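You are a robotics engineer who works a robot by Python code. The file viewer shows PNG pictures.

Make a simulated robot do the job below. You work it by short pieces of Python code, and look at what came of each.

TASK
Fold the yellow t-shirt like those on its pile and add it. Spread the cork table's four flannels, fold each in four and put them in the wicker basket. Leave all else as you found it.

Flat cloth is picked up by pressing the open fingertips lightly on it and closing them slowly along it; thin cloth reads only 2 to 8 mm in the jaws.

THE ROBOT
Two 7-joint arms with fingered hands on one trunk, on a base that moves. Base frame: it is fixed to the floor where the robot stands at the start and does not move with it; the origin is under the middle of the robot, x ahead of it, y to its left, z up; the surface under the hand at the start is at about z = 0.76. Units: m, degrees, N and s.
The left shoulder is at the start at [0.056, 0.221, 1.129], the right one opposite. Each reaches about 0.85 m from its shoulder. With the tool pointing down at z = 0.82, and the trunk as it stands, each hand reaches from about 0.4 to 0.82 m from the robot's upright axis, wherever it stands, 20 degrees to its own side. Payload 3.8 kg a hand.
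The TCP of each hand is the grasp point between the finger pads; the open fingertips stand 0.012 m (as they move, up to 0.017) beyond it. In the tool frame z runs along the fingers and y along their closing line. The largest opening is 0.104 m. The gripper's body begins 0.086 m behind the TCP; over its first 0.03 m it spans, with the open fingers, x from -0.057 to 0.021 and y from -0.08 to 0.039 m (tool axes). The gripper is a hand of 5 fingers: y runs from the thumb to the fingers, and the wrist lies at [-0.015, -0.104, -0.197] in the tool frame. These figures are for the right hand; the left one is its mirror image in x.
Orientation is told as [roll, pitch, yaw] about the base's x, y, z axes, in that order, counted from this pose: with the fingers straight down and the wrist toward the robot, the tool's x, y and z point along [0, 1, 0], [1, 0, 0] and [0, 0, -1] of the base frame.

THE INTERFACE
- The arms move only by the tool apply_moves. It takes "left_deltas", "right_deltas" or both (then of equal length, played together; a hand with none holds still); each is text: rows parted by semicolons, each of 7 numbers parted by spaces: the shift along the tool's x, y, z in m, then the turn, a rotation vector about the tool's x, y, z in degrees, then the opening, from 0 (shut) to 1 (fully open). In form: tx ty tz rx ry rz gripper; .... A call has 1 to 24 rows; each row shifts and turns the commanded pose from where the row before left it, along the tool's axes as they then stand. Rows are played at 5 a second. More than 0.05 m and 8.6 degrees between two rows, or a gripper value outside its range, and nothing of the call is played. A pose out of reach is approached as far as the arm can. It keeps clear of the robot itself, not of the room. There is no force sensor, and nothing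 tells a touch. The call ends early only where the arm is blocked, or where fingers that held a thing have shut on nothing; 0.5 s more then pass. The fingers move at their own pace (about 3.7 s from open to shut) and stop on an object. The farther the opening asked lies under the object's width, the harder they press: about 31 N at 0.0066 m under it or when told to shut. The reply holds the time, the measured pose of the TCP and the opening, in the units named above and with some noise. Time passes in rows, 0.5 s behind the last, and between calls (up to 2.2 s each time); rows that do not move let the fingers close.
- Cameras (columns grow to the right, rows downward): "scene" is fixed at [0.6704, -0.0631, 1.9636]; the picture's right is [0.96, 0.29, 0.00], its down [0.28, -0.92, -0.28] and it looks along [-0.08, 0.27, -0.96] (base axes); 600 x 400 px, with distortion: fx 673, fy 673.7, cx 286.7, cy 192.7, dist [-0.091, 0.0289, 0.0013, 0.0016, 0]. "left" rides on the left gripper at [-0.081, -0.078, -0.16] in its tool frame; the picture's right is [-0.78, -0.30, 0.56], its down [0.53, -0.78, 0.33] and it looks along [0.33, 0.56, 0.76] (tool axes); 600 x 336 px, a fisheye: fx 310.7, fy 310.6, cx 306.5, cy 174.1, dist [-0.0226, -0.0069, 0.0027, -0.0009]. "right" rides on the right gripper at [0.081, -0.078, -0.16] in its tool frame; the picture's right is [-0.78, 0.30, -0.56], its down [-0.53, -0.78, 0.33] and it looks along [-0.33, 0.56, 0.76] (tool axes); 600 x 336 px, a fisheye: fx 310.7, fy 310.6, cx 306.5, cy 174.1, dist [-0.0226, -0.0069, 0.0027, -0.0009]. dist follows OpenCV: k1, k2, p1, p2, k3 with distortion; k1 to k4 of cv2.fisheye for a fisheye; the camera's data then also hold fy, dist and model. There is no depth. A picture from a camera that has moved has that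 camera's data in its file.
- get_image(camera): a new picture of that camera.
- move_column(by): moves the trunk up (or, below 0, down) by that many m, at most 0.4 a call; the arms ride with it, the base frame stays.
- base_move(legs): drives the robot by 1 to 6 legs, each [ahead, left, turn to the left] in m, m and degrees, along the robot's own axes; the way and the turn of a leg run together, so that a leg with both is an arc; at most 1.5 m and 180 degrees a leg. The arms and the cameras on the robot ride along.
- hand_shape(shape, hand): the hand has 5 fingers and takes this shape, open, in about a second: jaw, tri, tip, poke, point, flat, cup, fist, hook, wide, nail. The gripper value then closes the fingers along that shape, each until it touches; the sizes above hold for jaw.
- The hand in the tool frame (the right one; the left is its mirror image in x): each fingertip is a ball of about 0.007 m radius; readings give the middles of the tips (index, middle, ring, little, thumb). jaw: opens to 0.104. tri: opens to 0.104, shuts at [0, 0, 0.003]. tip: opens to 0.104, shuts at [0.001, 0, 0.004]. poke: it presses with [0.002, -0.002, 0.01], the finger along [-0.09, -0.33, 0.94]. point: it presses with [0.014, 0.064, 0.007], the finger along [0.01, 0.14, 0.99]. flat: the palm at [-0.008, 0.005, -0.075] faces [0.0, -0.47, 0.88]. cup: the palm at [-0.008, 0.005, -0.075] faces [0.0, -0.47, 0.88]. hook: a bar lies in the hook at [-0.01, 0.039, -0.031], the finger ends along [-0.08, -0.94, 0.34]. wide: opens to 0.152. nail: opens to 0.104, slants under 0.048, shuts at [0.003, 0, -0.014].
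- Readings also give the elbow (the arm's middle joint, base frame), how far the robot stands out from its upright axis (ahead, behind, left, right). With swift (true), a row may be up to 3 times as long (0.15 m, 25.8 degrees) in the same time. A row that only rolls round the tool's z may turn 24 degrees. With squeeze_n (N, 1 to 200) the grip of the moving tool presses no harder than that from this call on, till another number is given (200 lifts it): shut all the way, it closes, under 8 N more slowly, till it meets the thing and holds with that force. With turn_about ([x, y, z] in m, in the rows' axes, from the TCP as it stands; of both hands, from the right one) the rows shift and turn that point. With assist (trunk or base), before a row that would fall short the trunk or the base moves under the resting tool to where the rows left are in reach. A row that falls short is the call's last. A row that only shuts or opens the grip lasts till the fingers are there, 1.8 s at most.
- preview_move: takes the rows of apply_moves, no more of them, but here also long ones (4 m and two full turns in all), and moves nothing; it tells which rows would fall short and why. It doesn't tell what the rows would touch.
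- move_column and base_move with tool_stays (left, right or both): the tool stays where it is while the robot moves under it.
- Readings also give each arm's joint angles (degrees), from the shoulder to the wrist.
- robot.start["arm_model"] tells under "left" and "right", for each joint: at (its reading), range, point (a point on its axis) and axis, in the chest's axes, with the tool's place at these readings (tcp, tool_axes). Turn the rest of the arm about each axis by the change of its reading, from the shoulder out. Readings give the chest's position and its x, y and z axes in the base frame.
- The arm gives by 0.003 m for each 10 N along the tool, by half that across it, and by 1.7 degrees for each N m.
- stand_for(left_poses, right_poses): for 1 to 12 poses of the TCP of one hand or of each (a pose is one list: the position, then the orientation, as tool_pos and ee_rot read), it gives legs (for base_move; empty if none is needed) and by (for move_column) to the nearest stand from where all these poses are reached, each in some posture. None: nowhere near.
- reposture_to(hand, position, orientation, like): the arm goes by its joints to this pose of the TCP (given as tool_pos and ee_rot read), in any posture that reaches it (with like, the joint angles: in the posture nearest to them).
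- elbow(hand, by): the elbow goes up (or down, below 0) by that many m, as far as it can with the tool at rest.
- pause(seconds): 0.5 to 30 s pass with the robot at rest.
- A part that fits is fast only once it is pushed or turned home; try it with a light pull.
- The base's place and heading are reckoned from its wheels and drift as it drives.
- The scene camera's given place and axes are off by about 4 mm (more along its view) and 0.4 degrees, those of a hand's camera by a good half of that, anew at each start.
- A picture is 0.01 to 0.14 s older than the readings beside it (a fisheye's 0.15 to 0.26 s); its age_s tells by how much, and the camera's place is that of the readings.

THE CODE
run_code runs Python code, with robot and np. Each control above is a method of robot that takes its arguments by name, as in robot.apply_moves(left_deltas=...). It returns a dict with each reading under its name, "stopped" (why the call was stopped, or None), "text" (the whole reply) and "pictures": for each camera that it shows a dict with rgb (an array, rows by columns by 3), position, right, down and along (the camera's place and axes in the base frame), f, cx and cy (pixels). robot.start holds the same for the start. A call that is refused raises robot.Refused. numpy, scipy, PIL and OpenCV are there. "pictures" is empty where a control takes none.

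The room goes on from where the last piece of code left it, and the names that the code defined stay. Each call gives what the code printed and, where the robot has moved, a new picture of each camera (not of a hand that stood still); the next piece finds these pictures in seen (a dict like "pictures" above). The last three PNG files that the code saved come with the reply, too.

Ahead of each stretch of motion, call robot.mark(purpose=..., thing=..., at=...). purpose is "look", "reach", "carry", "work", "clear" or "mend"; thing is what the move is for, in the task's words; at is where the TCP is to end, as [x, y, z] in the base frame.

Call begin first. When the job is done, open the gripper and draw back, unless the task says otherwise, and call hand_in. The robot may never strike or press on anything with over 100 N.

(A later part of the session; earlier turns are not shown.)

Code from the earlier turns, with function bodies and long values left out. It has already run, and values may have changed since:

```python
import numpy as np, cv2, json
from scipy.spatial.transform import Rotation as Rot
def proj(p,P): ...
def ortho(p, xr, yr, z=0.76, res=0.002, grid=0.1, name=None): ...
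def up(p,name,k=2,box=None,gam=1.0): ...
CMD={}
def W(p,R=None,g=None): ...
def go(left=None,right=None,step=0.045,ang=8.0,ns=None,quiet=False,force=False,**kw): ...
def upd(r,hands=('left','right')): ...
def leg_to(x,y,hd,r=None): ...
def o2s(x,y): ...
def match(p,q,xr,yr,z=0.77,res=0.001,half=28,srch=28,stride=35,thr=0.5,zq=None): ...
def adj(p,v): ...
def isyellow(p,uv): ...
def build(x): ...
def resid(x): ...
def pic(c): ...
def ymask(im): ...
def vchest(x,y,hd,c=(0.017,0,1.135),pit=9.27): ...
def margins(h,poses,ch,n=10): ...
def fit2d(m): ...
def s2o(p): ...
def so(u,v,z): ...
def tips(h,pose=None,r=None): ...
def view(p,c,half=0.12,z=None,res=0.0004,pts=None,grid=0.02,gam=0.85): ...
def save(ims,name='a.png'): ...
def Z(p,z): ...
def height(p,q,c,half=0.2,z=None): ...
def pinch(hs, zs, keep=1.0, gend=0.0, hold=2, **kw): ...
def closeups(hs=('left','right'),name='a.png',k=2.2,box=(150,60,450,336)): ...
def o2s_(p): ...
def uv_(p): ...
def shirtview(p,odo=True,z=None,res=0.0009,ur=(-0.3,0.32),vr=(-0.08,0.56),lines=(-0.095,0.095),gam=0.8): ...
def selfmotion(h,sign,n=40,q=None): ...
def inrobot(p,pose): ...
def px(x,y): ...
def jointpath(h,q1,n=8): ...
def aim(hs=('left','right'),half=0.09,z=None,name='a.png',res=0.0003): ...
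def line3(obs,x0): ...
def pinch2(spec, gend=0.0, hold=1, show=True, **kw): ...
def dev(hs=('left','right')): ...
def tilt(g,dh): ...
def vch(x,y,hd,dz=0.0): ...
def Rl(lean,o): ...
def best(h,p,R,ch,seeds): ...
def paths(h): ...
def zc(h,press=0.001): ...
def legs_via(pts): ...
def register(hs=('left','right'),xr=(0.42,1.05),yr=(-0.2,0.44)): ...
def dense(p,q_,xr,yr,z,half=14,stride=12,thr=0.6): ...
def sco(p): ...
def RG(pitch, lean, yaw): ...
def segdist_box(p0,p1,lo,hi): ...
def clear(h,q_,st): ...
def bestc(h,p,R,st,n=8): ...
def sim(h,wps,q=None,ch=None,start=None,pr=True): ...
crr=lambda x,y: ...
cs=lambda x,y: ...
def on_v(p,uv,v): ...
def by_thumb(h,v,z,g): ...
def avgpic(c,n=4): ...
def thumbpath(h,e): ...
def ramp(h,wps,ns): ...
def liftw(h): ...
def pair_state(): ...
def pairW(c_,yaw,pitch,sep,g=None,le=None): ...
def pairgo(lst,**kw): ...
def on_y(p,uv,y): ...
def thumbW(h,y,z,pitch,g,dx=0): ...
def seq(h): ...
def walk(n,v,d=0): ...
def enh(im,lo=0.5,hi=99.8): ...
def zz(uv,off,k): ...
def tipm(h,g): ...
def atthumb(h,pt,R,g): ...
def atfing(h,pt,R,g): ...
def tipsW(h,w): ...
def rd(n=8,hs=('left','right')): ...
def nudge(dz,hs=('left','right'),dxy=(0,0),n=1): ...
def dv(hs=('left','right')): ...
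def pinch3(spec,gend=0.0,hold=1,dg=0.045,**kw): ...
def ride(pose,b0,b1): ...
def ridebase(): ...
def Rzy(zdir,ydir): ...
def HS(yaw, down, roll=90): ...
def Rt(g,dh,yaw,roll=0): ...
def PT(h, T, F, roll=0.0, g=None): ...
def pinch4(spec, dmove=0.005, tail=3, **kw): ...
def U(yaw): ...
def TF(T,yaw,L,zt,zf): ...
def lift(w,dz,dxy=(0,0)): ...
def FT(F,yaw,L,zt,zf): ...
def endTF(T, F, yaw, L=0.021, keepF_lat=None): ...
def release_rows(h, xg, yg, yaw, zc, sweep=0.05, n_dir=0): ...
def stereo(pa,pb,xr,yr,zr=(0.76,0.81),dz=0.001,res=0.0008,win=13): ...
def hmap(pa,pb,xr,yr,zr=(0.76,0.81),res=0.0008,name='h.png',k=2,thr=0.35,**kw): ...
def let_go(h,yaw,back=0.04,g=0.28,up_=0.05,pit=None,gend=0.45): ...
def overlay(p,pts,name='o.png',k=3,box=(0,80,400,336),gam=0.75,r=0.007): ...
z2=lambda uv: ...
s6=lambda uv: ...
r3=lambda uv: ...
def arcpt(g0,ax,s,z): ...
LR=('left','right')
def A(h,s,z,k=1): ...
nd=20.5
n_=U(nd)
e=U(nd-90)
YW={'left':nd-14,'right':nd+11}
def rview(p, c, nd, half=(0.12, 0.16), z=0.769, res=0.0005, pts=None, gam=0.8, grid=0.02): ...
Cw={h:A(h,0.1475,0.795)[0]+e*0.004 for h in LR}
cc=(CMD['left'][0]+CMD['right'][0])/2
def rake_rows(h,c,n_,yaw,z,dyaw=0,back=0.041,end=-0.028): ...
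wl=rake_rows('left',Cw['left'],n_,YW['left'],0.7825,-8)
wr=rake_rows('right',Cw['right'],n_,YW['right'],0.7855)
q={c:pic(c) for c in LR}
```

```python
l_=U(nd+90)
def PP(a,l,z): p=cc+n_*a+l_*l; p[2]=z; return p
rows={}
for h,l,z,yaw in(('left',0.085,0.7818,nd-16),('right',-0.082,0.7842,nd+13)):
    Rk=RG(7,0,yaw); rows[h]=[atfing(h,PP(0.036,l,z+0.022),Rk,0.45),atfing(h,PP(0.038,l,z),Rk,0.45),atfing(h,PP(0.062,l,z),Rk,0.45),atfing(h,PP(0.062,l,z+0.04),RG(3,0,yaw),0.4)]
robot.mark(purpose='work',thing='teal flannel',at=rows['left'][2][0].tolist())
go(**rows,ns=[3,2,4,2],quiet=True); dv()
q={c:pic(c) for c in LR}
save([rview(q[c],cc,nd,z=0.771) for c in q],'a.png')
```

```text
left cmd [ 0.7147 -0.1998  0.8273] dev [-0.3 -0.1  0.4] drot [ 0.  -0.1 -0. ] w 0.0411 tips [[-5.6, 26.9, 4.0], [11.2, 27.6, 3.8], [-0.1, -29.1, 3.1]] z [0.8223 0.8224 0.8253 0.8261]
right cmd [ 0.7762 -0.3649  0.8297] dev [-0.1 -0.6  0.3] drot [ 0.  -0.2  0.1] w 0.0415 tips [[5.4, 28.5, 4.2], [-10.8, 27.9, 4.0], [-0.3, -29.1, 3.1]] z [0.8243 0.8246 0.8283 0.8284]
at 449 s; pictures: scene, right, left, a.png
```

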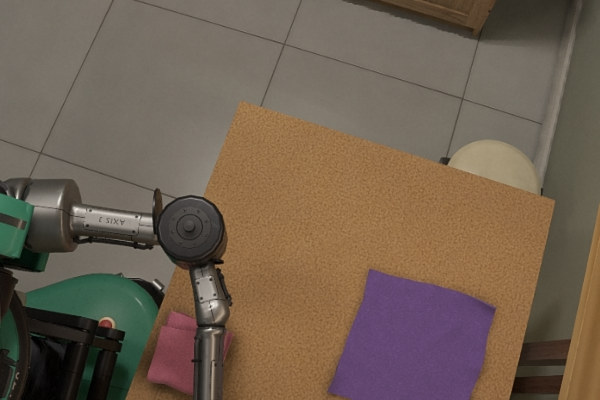

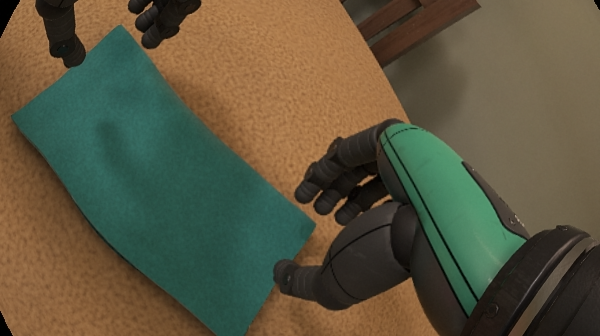

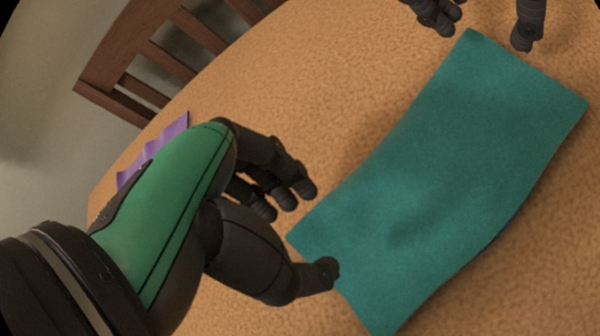

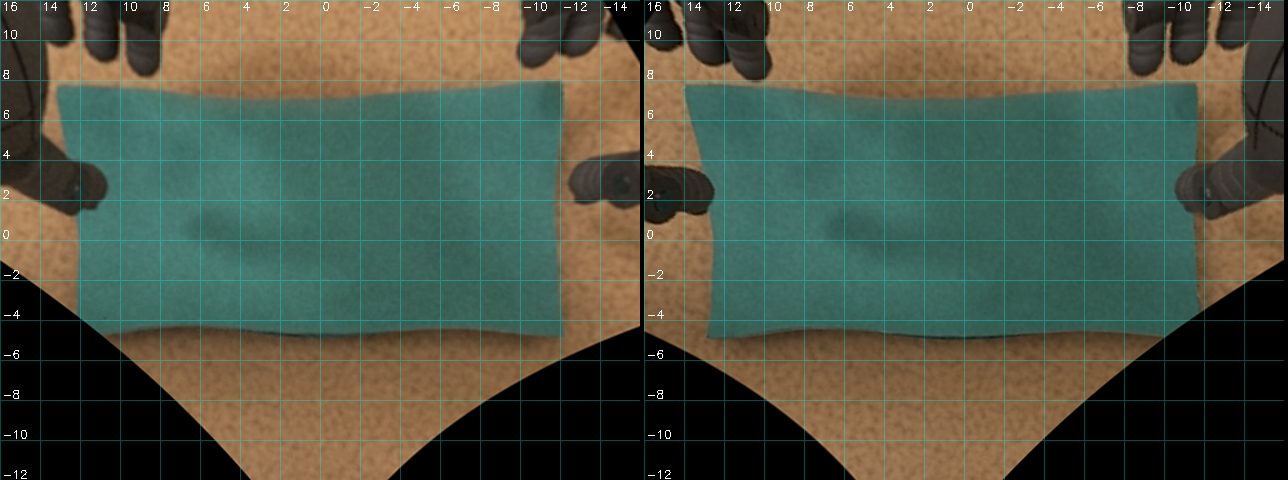

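```python
yw=nd+88
Fn=PP(0.005,0.133,0.7735); Tn=Fn-U(yw)*0.056; Tn[2]=0.779
w0=PT('right',Tn,Fn); T1,F1=endTF(Tn,Fn,yw,0.024,yw)
wr=[W(PP(0.03,-0.02,0.85),(0,0,70),0.4),lift(w0,0.025)]
wl=[W((0.68,-0.04,0.89),(0,0,-25),0.4),W((0.64,0.05,0.92),(0,0,-45),0.4)]
sim('right',wr+[w0,PT('right',T1,F1),W(PP(0.005,-0.07,0.8),(0,0,yw))]); sim('left',wl)
robot.mark(purpose='reach',thing='teal flannel',at=w0[0].tolist())
go(left=wl,right=wr,quiet=True); dv()
q={c:pic(c) for c in LR}
save([rview(q[c],PP(0.01,0.1,0),nd,half=(0.09,0.09),z=0.771,res=0.0003,pts=tips('right')) for c in q],'a.png')
```

```text
right [ 0.749 -0.305  0.85 ] [107  57 -91  92 111 -59 -35] err 0.000 marg 47 elbow [ 0.46 -0.6   1.05] ymax -0.60
   right [ 0.681 -0.196  0.805] [103  39 -91  89 115 -69 -59] err 0.000 marg 46 elbow [ 0.51 -0.53  1.03] ymax -0.53
   right [ 0.681 -0.196  0.78 ] [101  39 -92  88 114 -67 -60] err 0.000 marg 48 elbow [ 0.51 -0.53  1.02] ymax -0.53
   right [ 0.686 -0.211  0.78 ] [104  38 -95  89 110 -69 -57] err 0.000 marg 46 elbow [ 0.52 -0.52  1.03] ymax -0.52
   right [ 0.743 -0.36   0.8  ] [100  49 -88  70 124 -82 -86] err 0.000 marg 32 elbow [ 0.48 -0.57  1.02] ymax -0.54
   left [ 0.68 -0.04  0.89] [107  51 -84 114  73 -65  36] err 0.000 marg 29 elbow [0.39 0.28 1.05] ymax 0.28
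   left [0.64 0.05 0.92] [107  68 -78 114  99 -65  -5] err 0.000 marg 28 elbow [0.31 0.32 1.05] ymax 0.32
left cmd [0.64 0.05 0.92] dev [-0.3 -0.1  0.5] drot [-0.1  0.  -0. ] w 0.0411 tips [[-5.6, 26.9, 4.0], [11.2, 27.6, 3.8], [-0.1, -29.1, 3.1]] z [0.9165 0.9167 0.9193 0.9173]
right cmd [ 0.6811 -0.1964  0.8047] dev [-0.6 -0.4 -0.4] drot [-0.1  0.1 -0.2] w 0.0411 tips [[5.4, 28.5, 4.2], [-10.8, 27.9, 4.0], [-0.3, -29.1, 3.1]] z [0.7978 0.798  0.8016 0.8036]
at 452 s; pictures: scene, right, left, a.png
```

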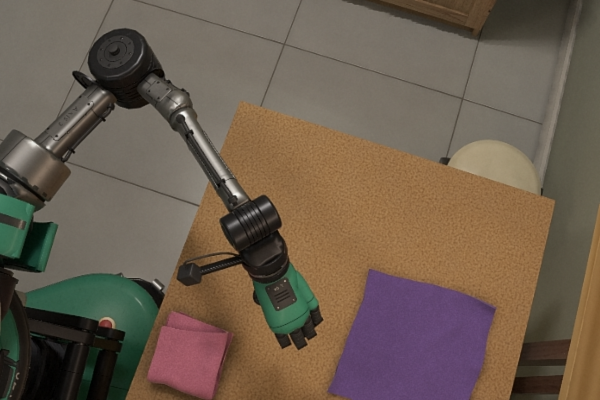

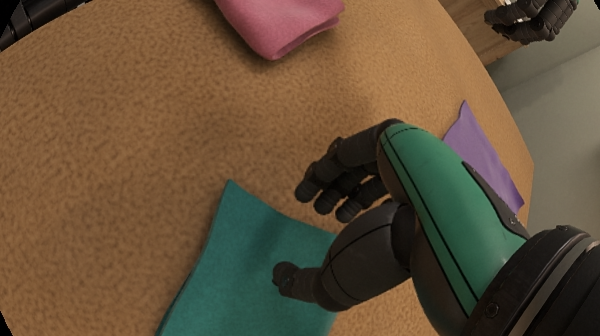

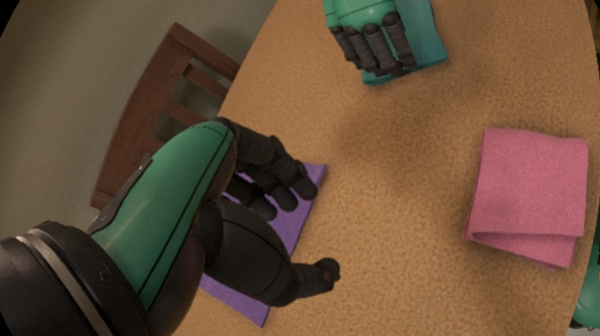

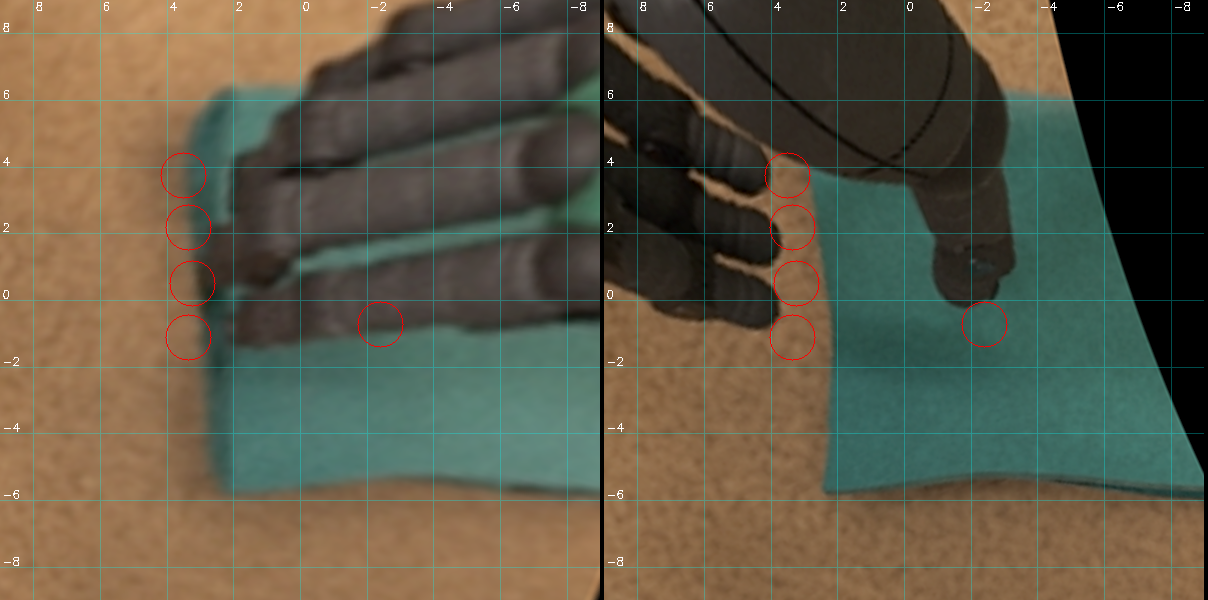

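```python
Fn=PP(0.005,0.131,0.7738); Tn=Fn-U(yw)*0.055; Tn[2]=0.7790
w0=PT('right',Tn,Fn)
go(right=[lift(w0,0.004),w0],ns=[2,2],quiet=True); dv(('right',))
p=pic('right'); up(p,'r.png',k=3,box=(150,120,420,336),gam=0.7)
```

```text
right cmd [ 0.6816 -0.1978  0.7799] dev [-0.7 -0.1  1. ] drot [ 0.1  0.1 -0.1] w 0.0405 tips [[5.4, 28.5, 4.2], [-10.8, 27.9, 4.0], [0.6, -28.2, 3.2]] z [0.7744 0.7746 0.7786 0.78  ]
at 453 s; pictures: scene, right, r.png
```

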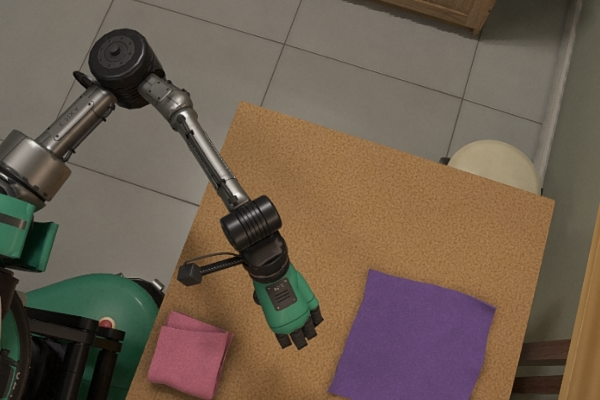

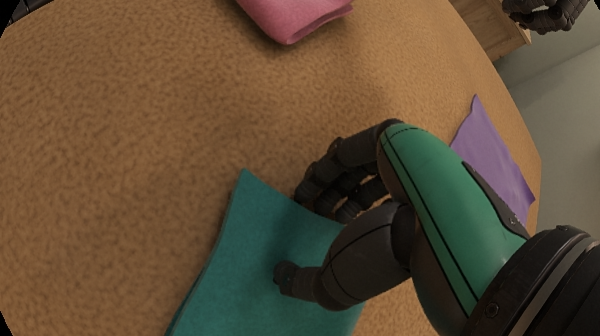

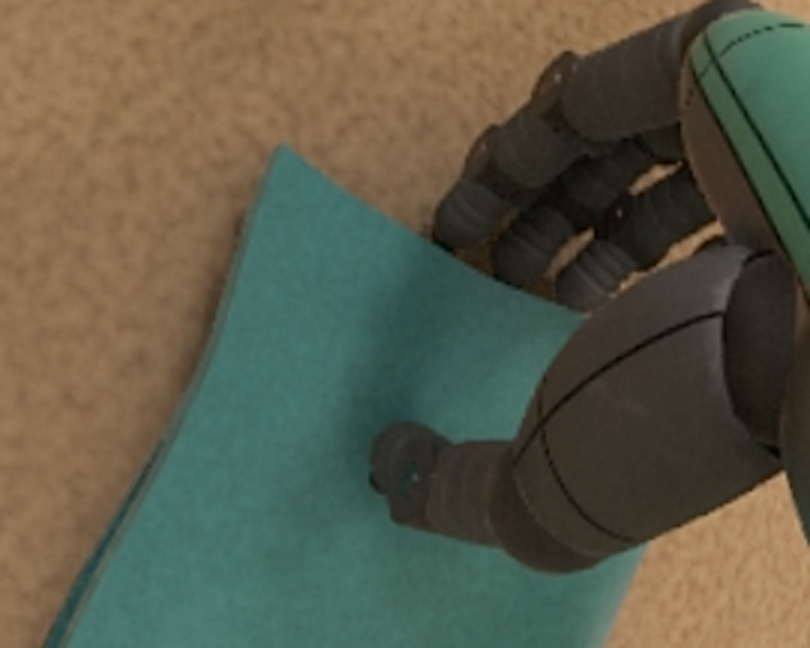

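```python
Fn[2]-=0.0004
T1,F1=endTF(Tn,Fn,yw,0.024,yw); F1[2]=Fn[2]+0.0008
robot.mark(purpose='work',thing='teal flannel',at=PP(0.005,-0.07,0.8).tolist())
pinch4({'right':(Tn,Fn,T1,F1)},tail=4,squeeze_n=10)
g0=CMD['right'][0].copy(); ax=-l_
w1,w2=arcpt(g0,ax,0.003,0.797),arcpt(g0,ax,0.012,0.818); w1[1]=RG(5,0,yw); w2[1]=RG(0,0,yw)
go(right=[w1,w2],ns=[2,2],quiet=True); dv(('right',))
q={c:pic(c) for c in LR}
up(q['left'],'l.png',k=6,box=(300,0,480,130),gam=0.7); up(q['right'],'r.png',k=3,box=(120,120,420,336),gam=0.7); print((g0-cc)@l_)
```

```text
right cmd [ 0.6864 -0.2122  0.7801] dev [-0.3  0.8  1.4] drot [-0.   0.2 -0.1] w 0.0126 tips [[5.6, 11.8, 4.3], [-10.7, 14.6, 4.0], [-0.3, -8.4, 0.7]] z [0.7753 0.7751 0.7796 0.7822]
right cmd [ 0.6906 -0.2234  0.818 ] dev [-0.  -0.5  1. ] drot [-0.  -0.1 -0.1] w 0.0105 tips [[5.5, 11.5, 3.7], [-11.7, 12.9, 3.8], [1.0, -6.4, 1.6]] z [0.8153 0.8152 0.819  0.8174]
0.08859785138210084
at 458 s; pictures: scene, right, l.png, r.png
```

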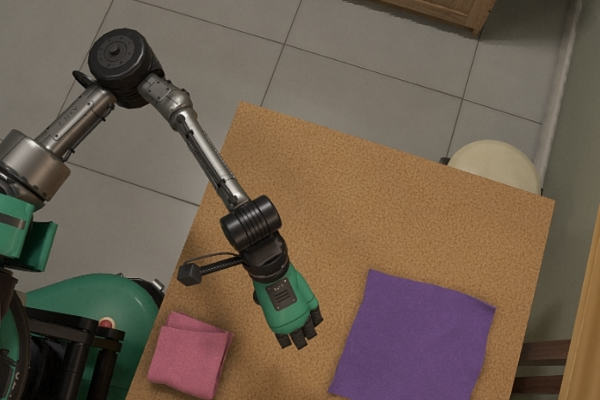

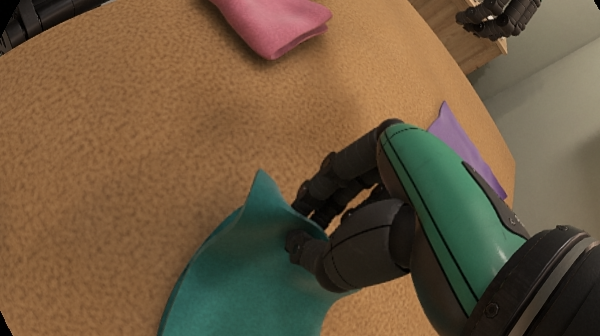

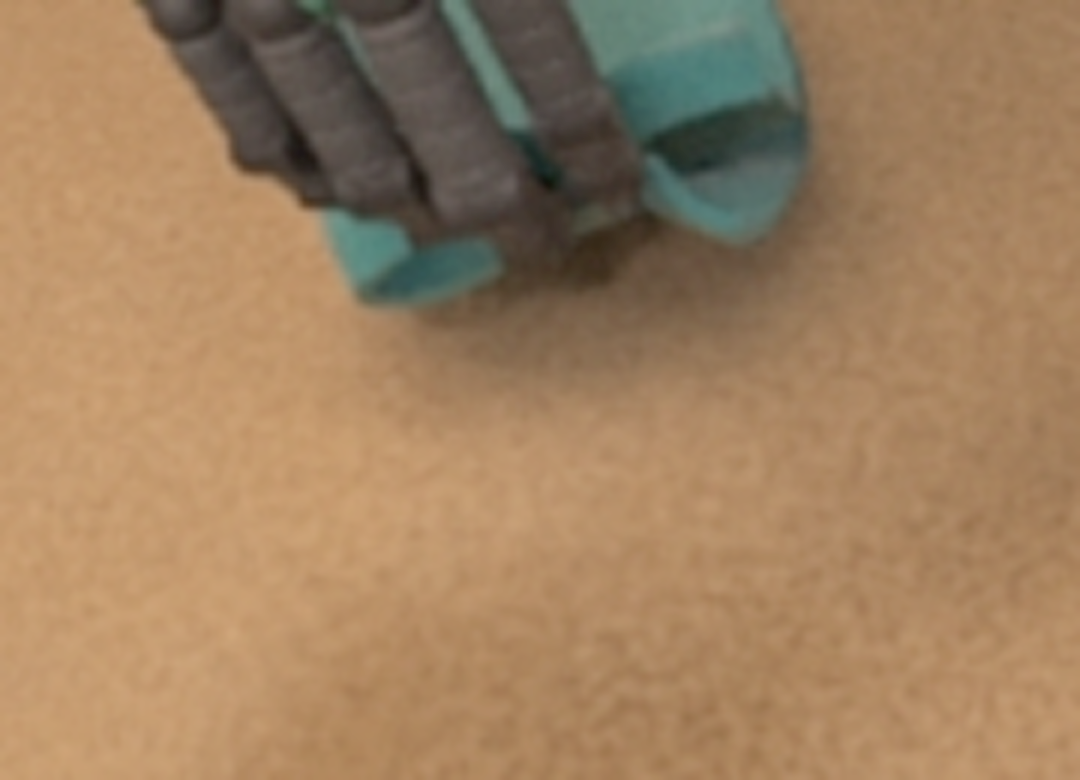

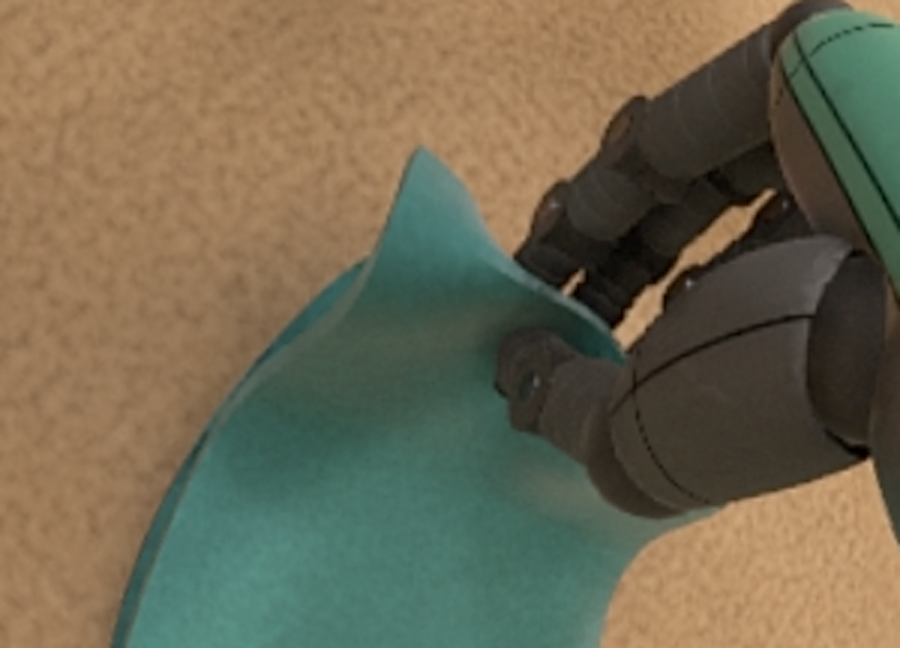

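```python
go(right=[arcpt(g0,ax,0.036,0.839),arcpt(g0,ax,0.080,0.851),arcpt(g0,ax,0.122,0.840),arcpt(g0,ax,0.148,0.820),arcpt(g0,ax,0.160,0.802)],left=[W((0.645,0.02,0.915)),W((0.65,-0.02,0.91),(0,0,-40)),W((0.66,-0.06,0.905),(0,0,-36)),W((0.665,-0.09,0.90),(0,0,-33)),W((0.67,-0.10,0.90))],ns=[2,2,2,2,2],quiet=True); dv(('right',))
q={c:pic(c) for c in LR}
up(q['left'],'l.png',k=6,box=(300,0,500,150),gam=0.7); up(q['right'],'r.png',k=3,box=(100,80,420,336),gam=0.7)
save([rview(q[c],PP(0.01,-0.06,0),nd,half=(0.1,0.1),z=0.774,res=0.0004) for c in q],'a.png')
```

```text
right cmd [ 0.7425 -0.3621  0.802 ] dev [ 0.1 -0.3  0.2] drot [-0.1  0.  -0.2] w 0.0105 tips [[5.5, 11.5, 3.7], [-11.7, 12.9, 3.8], [1.0, -6.4, 1.6]] z [0.7985 0.7984 0.8022 0.8006]
at 460 s; pictures: scene, right, left, l.png, r.png, a.png
```

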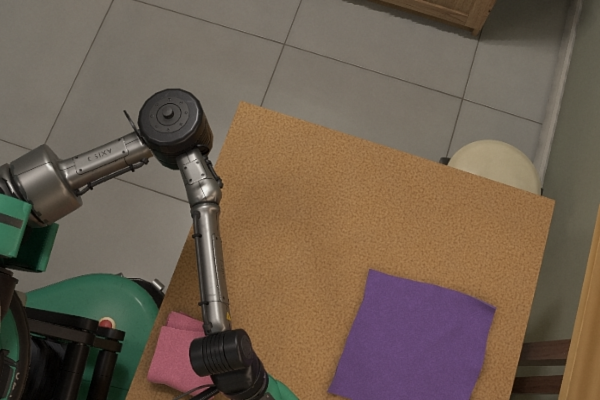

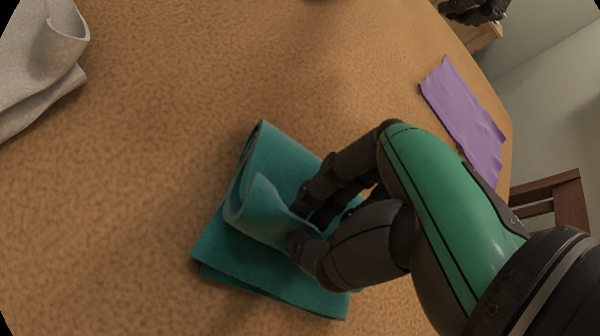

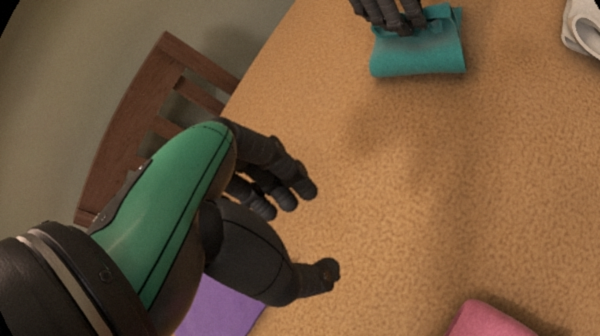

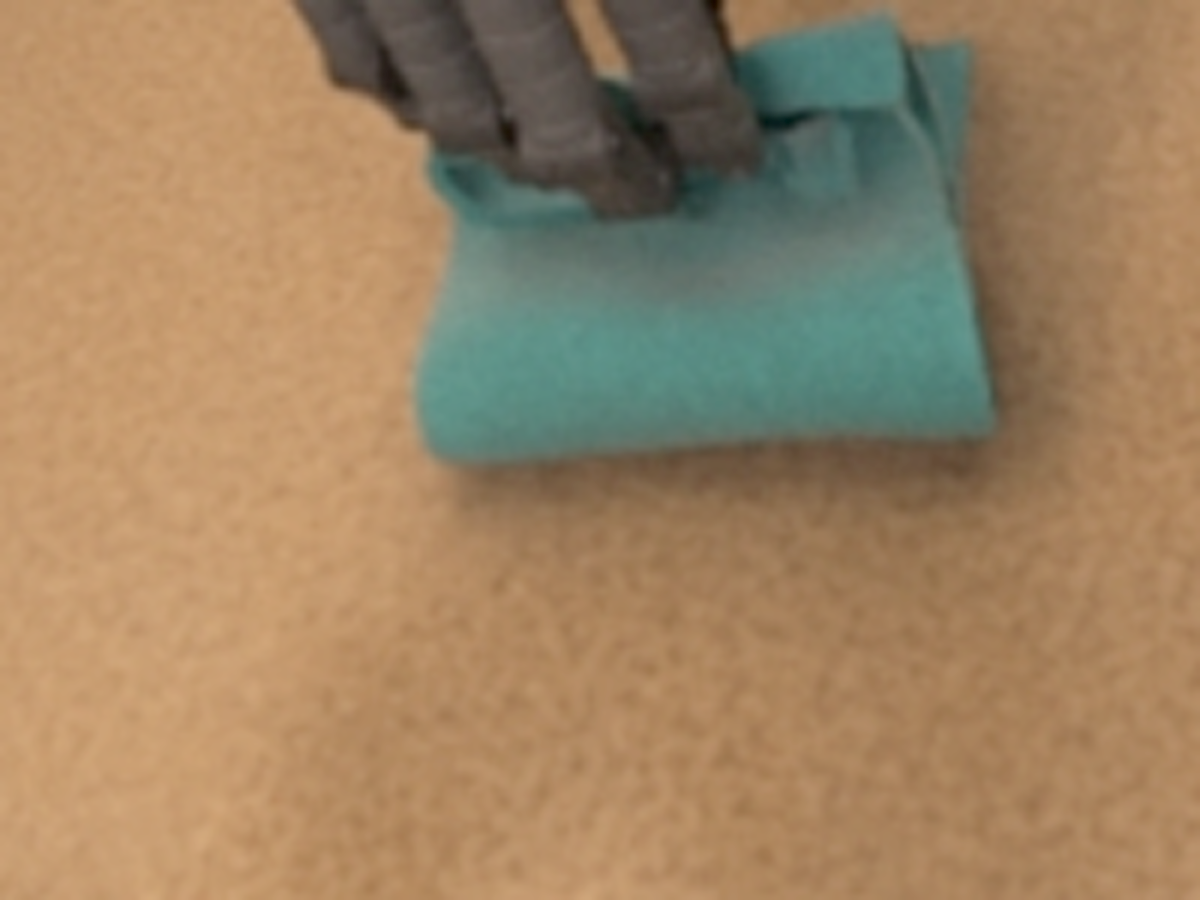

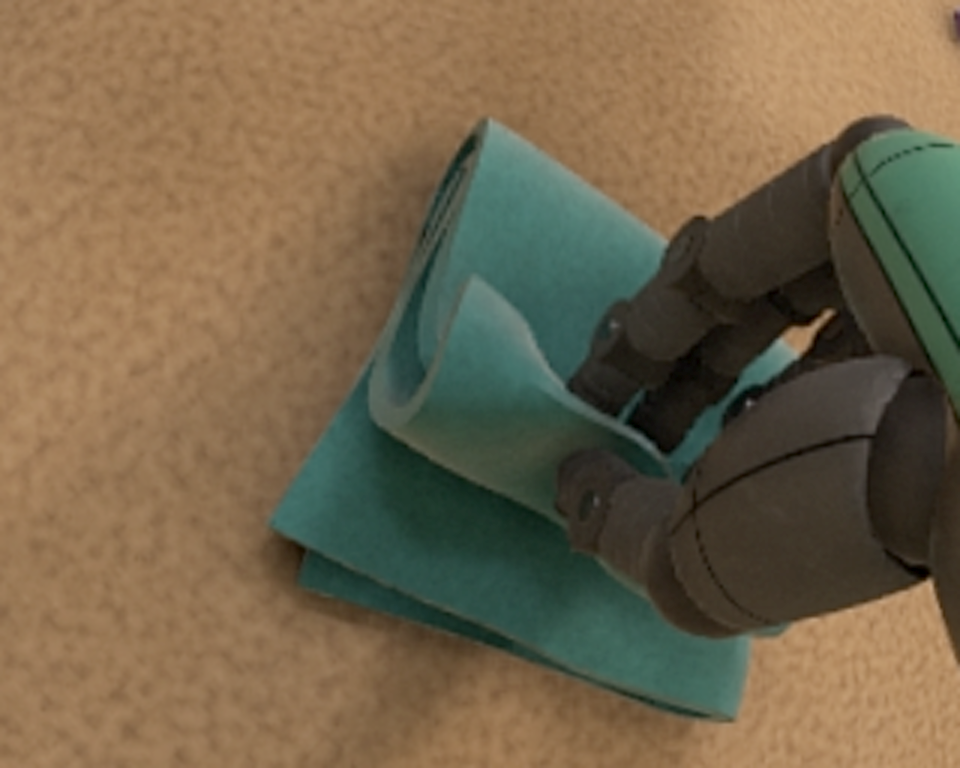

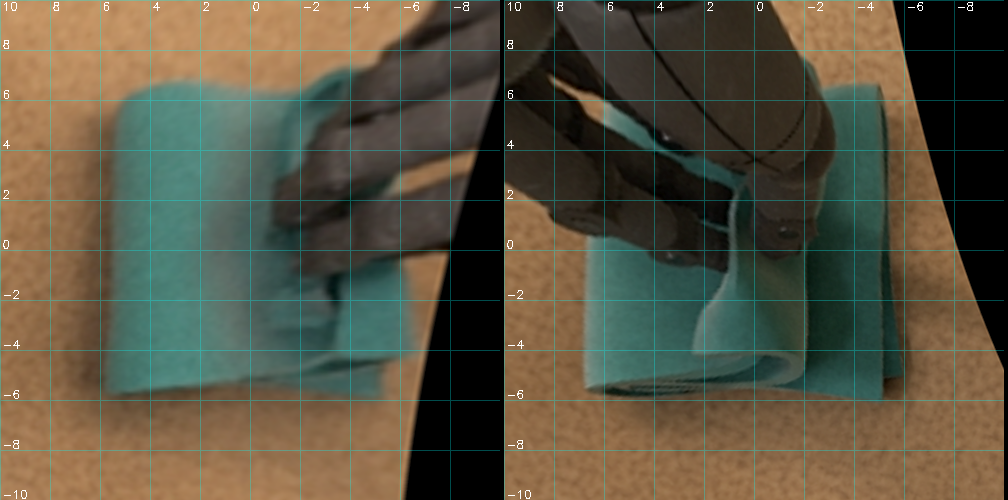

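```python
c=CMD['right'][0].copy()
go(right=[W(c+ax*0.002+[0,0,-0.001],None,0.25),W(c+ax*0.012+[0,0,0.003],None,0.85)],ns=[3,7],quiet=True); dv(('right',))
q={c:pic(c) for c in LR}
up(q['left'],'l.png',k=6,box=(300,0,500,150),gam=0.7); up(q['right'],'r.png',k=3,box=(100,80,420,336),gam=0.7)
save([rview(q[c],PP(0.01,-0.06,0),nd,half=(0.1,0.1),z=0.777,res=0.0004,pts=tips('right')) for c in q],'a.png')
```

```text
right cmd [ 0.7467 -0.3733  0.805 ] dev [ 0.5 -0.1  0.5] drot [-0.1 -0.1 -0.1] w 0.0881 tips [[6.3, 50.7, 4.6], [-11.5, 51.6, 3.8], [-0.1, -52.6, 3.4]] z [0.801  0.8018 0.8041 0.802 ]
at 463 s; pictures: scene, right, l.png, r.png, a.png
```

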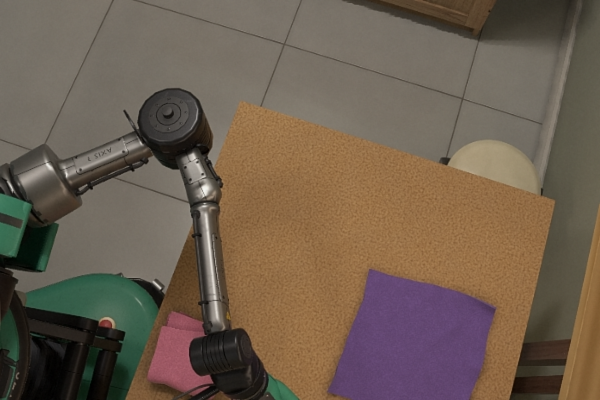

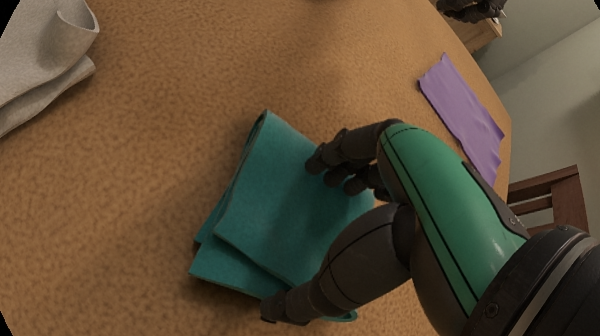

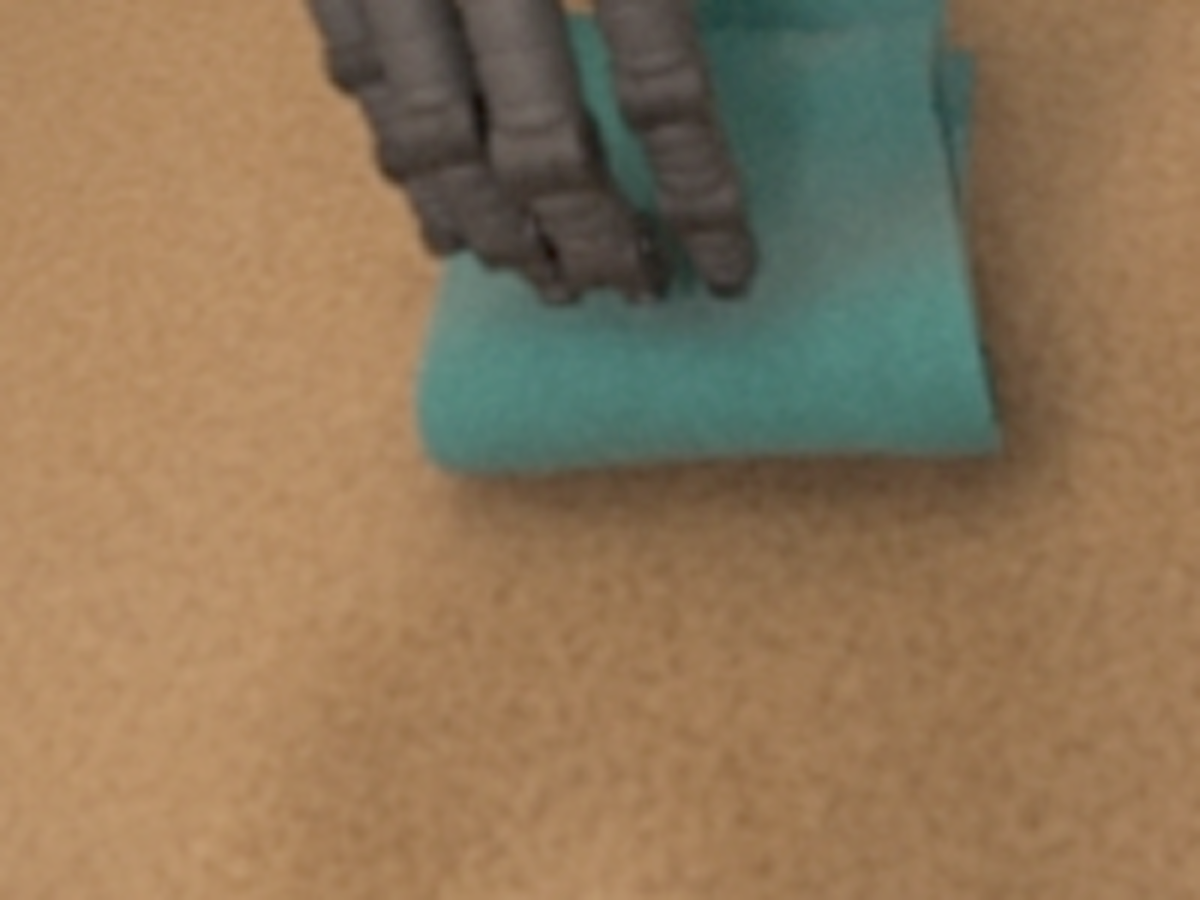

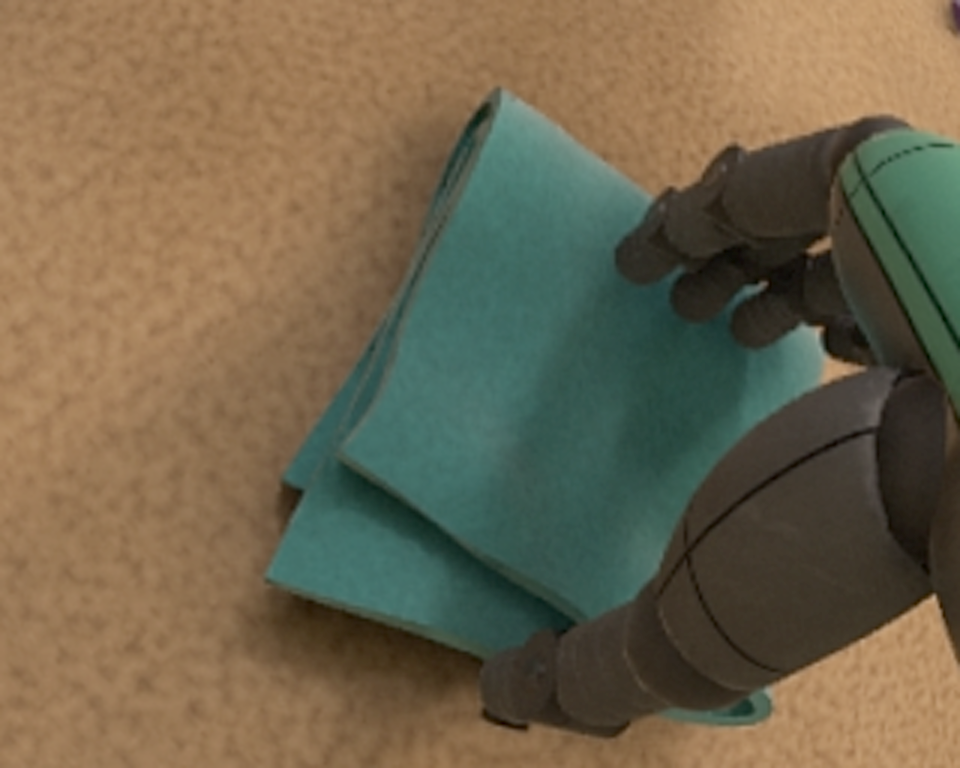

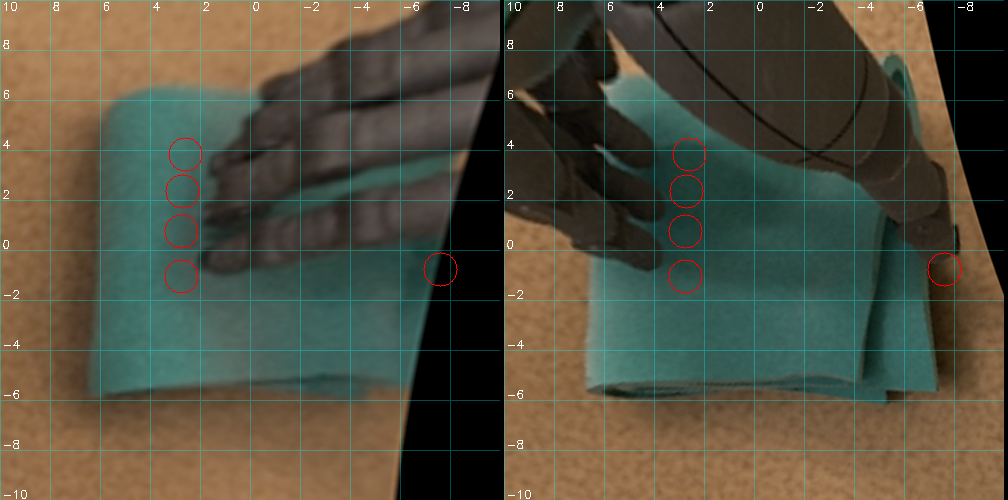

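```python
Fd=PP(-0.018,-0.030,0.7856); Td=Fd-U(yw)*0.062; Td[2]=0.7850
wp=PT('right',Td,Fd)
robot.mark(purpose='carry',thing='teal flannel',at=[0.50,-0.24,0.79])
go(right=[lift(wp,0.02),lift(wp,0.004),wp],left=[W((0.67,-0.06,0.905)),W((0.67,-0.03,0.91)),W((0.67,-0.02,0.91))],ns=[4,2,2],quiet=True); dv(('right',))
Rz=Rot.from_euler('z',-nd-1,degrees=True).as_matrix(); pc=PP(0.014,-0.062,0)
end=np.array([0.535,-0.24,0])+Rz@(wp[0]*[1,1,0]-pc)+[0,0,wp[0][2]]
Rh=Rot.from_euler('z',-nd*0.5,degrees=True).as_matrix(); mid=np.array([0.665,-0.275,0])+Rh@(wp[0]*[1,1,0]-pc)+[0,0,wp[0][2]]
wd=[W(mid,Rh@wp[1]),W(end,Rz@wp[1])]; sim('right',wd);
```

```text
right cmd [ 0.7177 -0.3603  0.7888] dev [0.4 0.5 2.2] drot [ 0.1 -0.1 -0.2] w 0.0364 tips [[5.8, 24.6, 4.6], [-11.1, 25.7, 4.5], [0.2, -24.0, 2.9]] z [0.7869 0.7871 0.7902 0.7876]
   right [ 0.632 -0.28   0.789] [ 97  63 -89 108 116 -61 -57] err 0.000 marg 36 elbow [ 0.43 -0.62  1.02] ymax -0.61
   right [ 0.502 -0.238  0.789] [ 98  74 -95 140  91 -47 -19] err 0.000 marg 3 elbow [ 0.39 -0.65  1.02] ymax -0.63
at 465 s; pictures: scene, right, left
```

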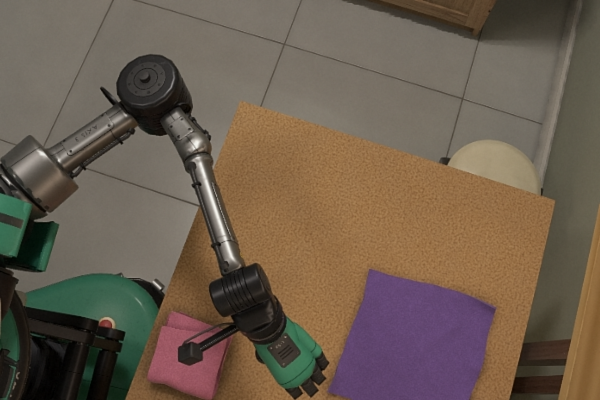

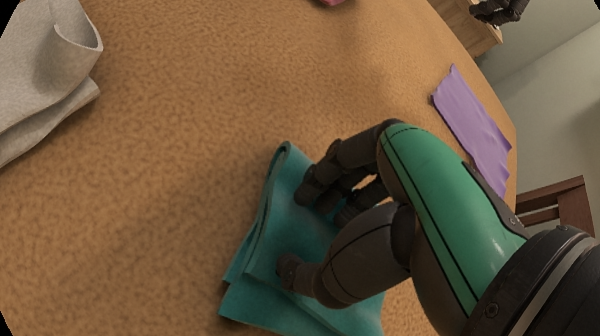

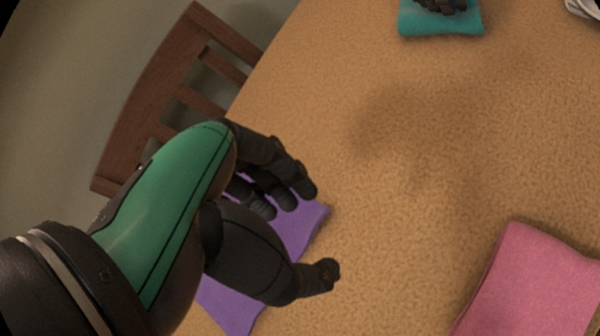

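```python
wd=[W(CMD['right'][0]+(mid-CMD['right'][0])*0.1+[0,0,0.0005],None,0.37),W(mid+[0,0,0.0005],Rh@wp[1]),W(end+[0.018,0,0.0005],Rz@wp[1])]
go(right=wd,left=[None,W((0.68,0.03,0.91),(0,0,-30)),W((0.68,0.06,0.91),(0,0,-25))],ns=[1,6,6],quiet=True); dv(('right',))
robot.mark(purpose='clear',thing='teal flannel',at=[0.66,-0.25,0.89])
go(right=[W(CMD['right'][0]+[0,0,0.04]),W((0.60,-0.27,0.89),(0,0,60),0.5),W((0.68,-0.26,0.90),(0,-5,30),0.5)],ns=[2,4,4],quiet=True)
q={c:pic(c) for c in LR}
save([view(q[c],(0.56,-0.24),half=0.13,z=0.778,res=0.0005) for c in q],'a.png')
S_=sco(pic('scene')); save(ortho(S_,(0.38,1.05),(-0.15,0.4),0.768,0.001,0.05),'s.png')
```

```text
right cmd [ 0.5199 -0.2385  0.7893] dev [0.6 0.1 2. ] drot [-0.  -0.1  0.1] w 0.0374 tips [[5.0, 26.8, 3.8], [-10.1, 27.1, 3.8], [0.2, -27.0, 3.8]] z [0.7881 0.7881 0.7909 0.7869]
at 471 s; pictures: scene, right, left, a.png, s.png
```

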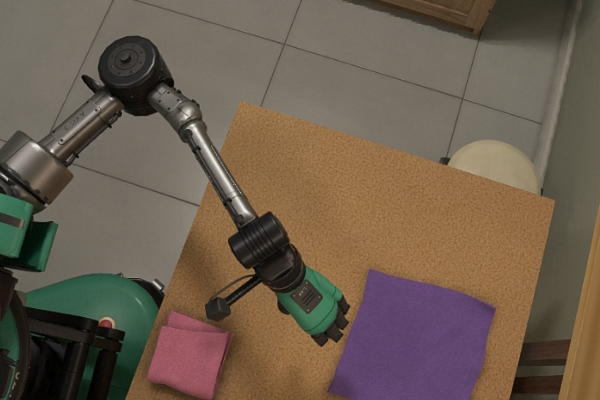

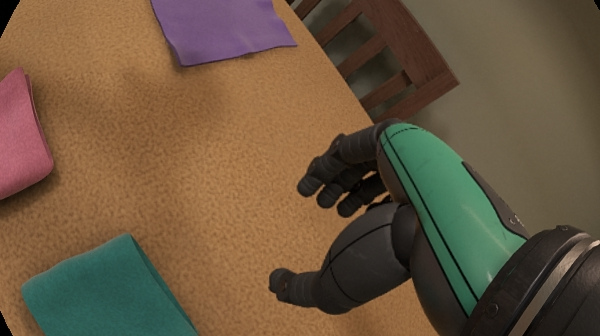

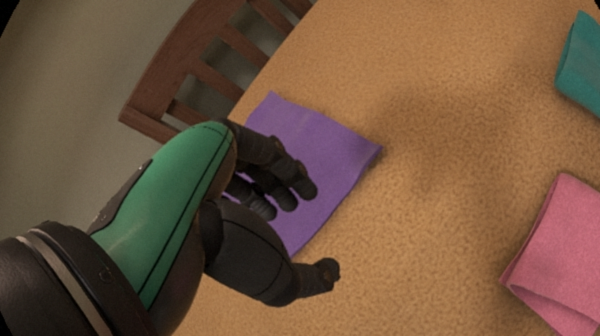

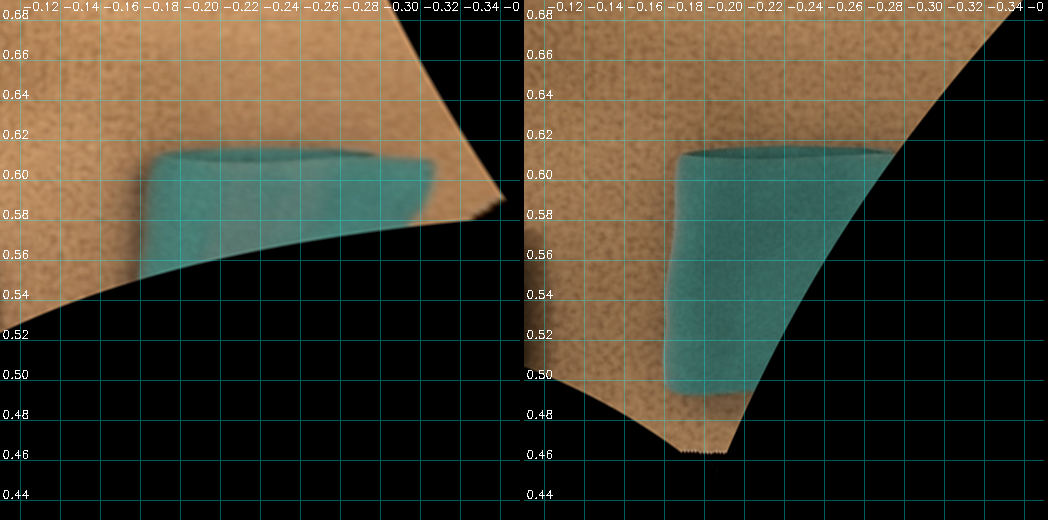

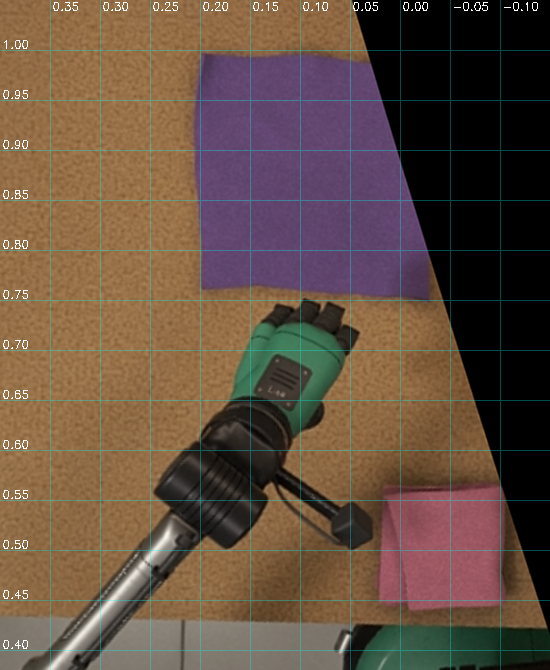

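```python
b=(0.025,0.15,0); ch=vch(*b,-0.08)
st={h:ride(CMD[h],ridebase(),b) for h in LR}; print({h:st[h][0].round(3) for h in LR})
for h,y,yaw in(('left',0.172,-15),('right',-0.002,15)):
    sim(h,[W((0.755,y,0.785),(0,4,yaw),0.3),W((0.50,y+0.1,0.785),(0,4,yaw),0.3),W((0.70,y+0.1,0.785),(0,0,yaw),0.3),W((0.48,y+0.1,0.79),(0,0,yaw),0.3)],ch=ch,start=st[h])
sim('right',[W((0.555,0.28,0.785),(0,5,90),0.3),W((0.555,0.10,0.80),(0,0,90),0.3)],ch=ch,start=st['right']);
sim('left',[W((0.555,0.09,0.785),(0,5,-90),0.3),W((0.555,0.27,0.80),(0,0,-90),0.3)],ch=ch,start=st['left']);
```

```text
{'left': array([0.584, 0.333, 0.91 ]), 'right': array([0.55 , 0.015, 0.9  ])}
   left [0.755 0.172 0.785] [100  12 -87  53  68 -58  31] err 0.000 marg 34 elbow [0.4  0.4  1.01] ymax 0.60
   left [0.5   0.272 0.785] [100  60 -92 131  53 -69  63] err 0.000 marg 12 elbow [0.28 0.61 1.02] ymax 0.61
   left [0.7   0.272 0.785] [100  39 -90  86  63 -55  40] err 0.000 marg 20 elbow [0.36 0.53 1.01] ymax 0.60
   left [0.48  0.272 0.79 ] [ 99  64 -93 138  47 -69  67] err 0.000 marg 5 elbow [0.27 0.62 1.01] ymax 0.62
   right [ 0.755 -0.002  0.785] [102  30 -91  63  76 -55  22] err 0.000 marg 25 elbow [ 0.38 -0.19  1.01] ymax -0.19
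   right [0.5   0.098 0.785] [104  45 -96 127  52 -73  73] err 0.000 marg 17 elbow [ 0.34 -0.26  1.02] ymax -0.22
   right [0.7   0.098 0.785] [103  29 -94  82  61 -56  48] err 0.000 marg 24 elbow [ 0.38 -0.19  1.02] ymax -0.19
   right [0.48  0.098 0.79 ] [104  48 -98 133  46 -74  78] err 0.000 marg 10 elbow [ 0.33 -0.27  1.02] ymax -0.21
   right [0.555 0.28  0.785] [ 99  10 -88  75  98 -60 -29] err 0.000 marg 20 elbow [ 0.4  -0.09  1.  ] ymax -0.09
   right [0.555 0.1   0.8  ] [ 96  42 -83  95 107 -62 -44] err 0.000 marg 40 elbow [ 0.35 -0.25  1.  ] ymax -0.13
   left [0.555 0.09  0.785] [ 96  22 -84  85  97 -63 -31] err 0.000 marg 32 elbow [0.39 0.45 0.99] ymax 0.61
   left [0.555 0.27  0.8  ] [ 91  51 -77  97 109 -67 -51] err 0.000 marg 47 elbow [0.31 0.58 0.99] ymax 0.58
at 471 s; pictures: none, as the robot has not moved
```

```python
b=(0.015,0.15,0)
robot.mark(purpose='reach',thing='purple flannel',at=[0.755,0.172,0.785])
upd(robot.base_move(legs=[leg_to(*b)]))
YW={'left':-16,'right':15}
wp={'left':atfing('left',(0.782,0.170,0.7742),RG(3,0,-16),0.3),'right':atfing('right',(0.774,0.0,0.7762),RG(3,0,15),0.3)}
go(**{h:[lift(wp[h],0.05,(-0.01,0))] for h in LR},quiet=True); dv()
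q={c:pic(c) for c in LR}
save([view(q[c],(0.80,0.085),half=0.16,z=0.768,res=0.0005,pts=np.vstack([tipsW(h,wp[h]) for h in LR])) for c in q],'a.png')
```

```text
t 473.6 stopped: None | base [0.0182, 0.1519, -0.1] trunk [-0.133, 0.324]
  left [0.5758, 0.333, 0.9101] [-0.1, 0.0, -31.0] w 0.0411 q [105.9, 64.3, -79.1, 112.2, 83.0, -65.0, 18.9]
  right [0.5435, 0.0146, 0.9013] [-0.1, -5.3, 24.1] w 0.05 q [110.3, 64.1, -86.4, 125.5, 68.5, -62.4, 43.3]
left cmd [0.7493 0.1739 0.8294] dev [-0.5 -0.4  0.3] drot [ 0.3 -0.  -0. ] w 0.0326 tips [[-5.7, 22.4, 3.9], [10.8, 23.8, 4.3], [-0.2, -22.9, 2.8]] z [0.8245 0.824  0.8276 0.8282]
right cmd [ 0.7413 -0.0035  0.8314] dev [ 0.  -0.6  0.2] drot [ 0.2  0.3 -0.1] w 0.0309 tips [[6.8, 23.1, 4.2], [-11.0, 21.8, 4.4], [0.1, -22.2, 2.8]] z [0.8262 0.8259 0.8292 0.83  ]
at 475 s; pictures: scene, right, left, a.png
```

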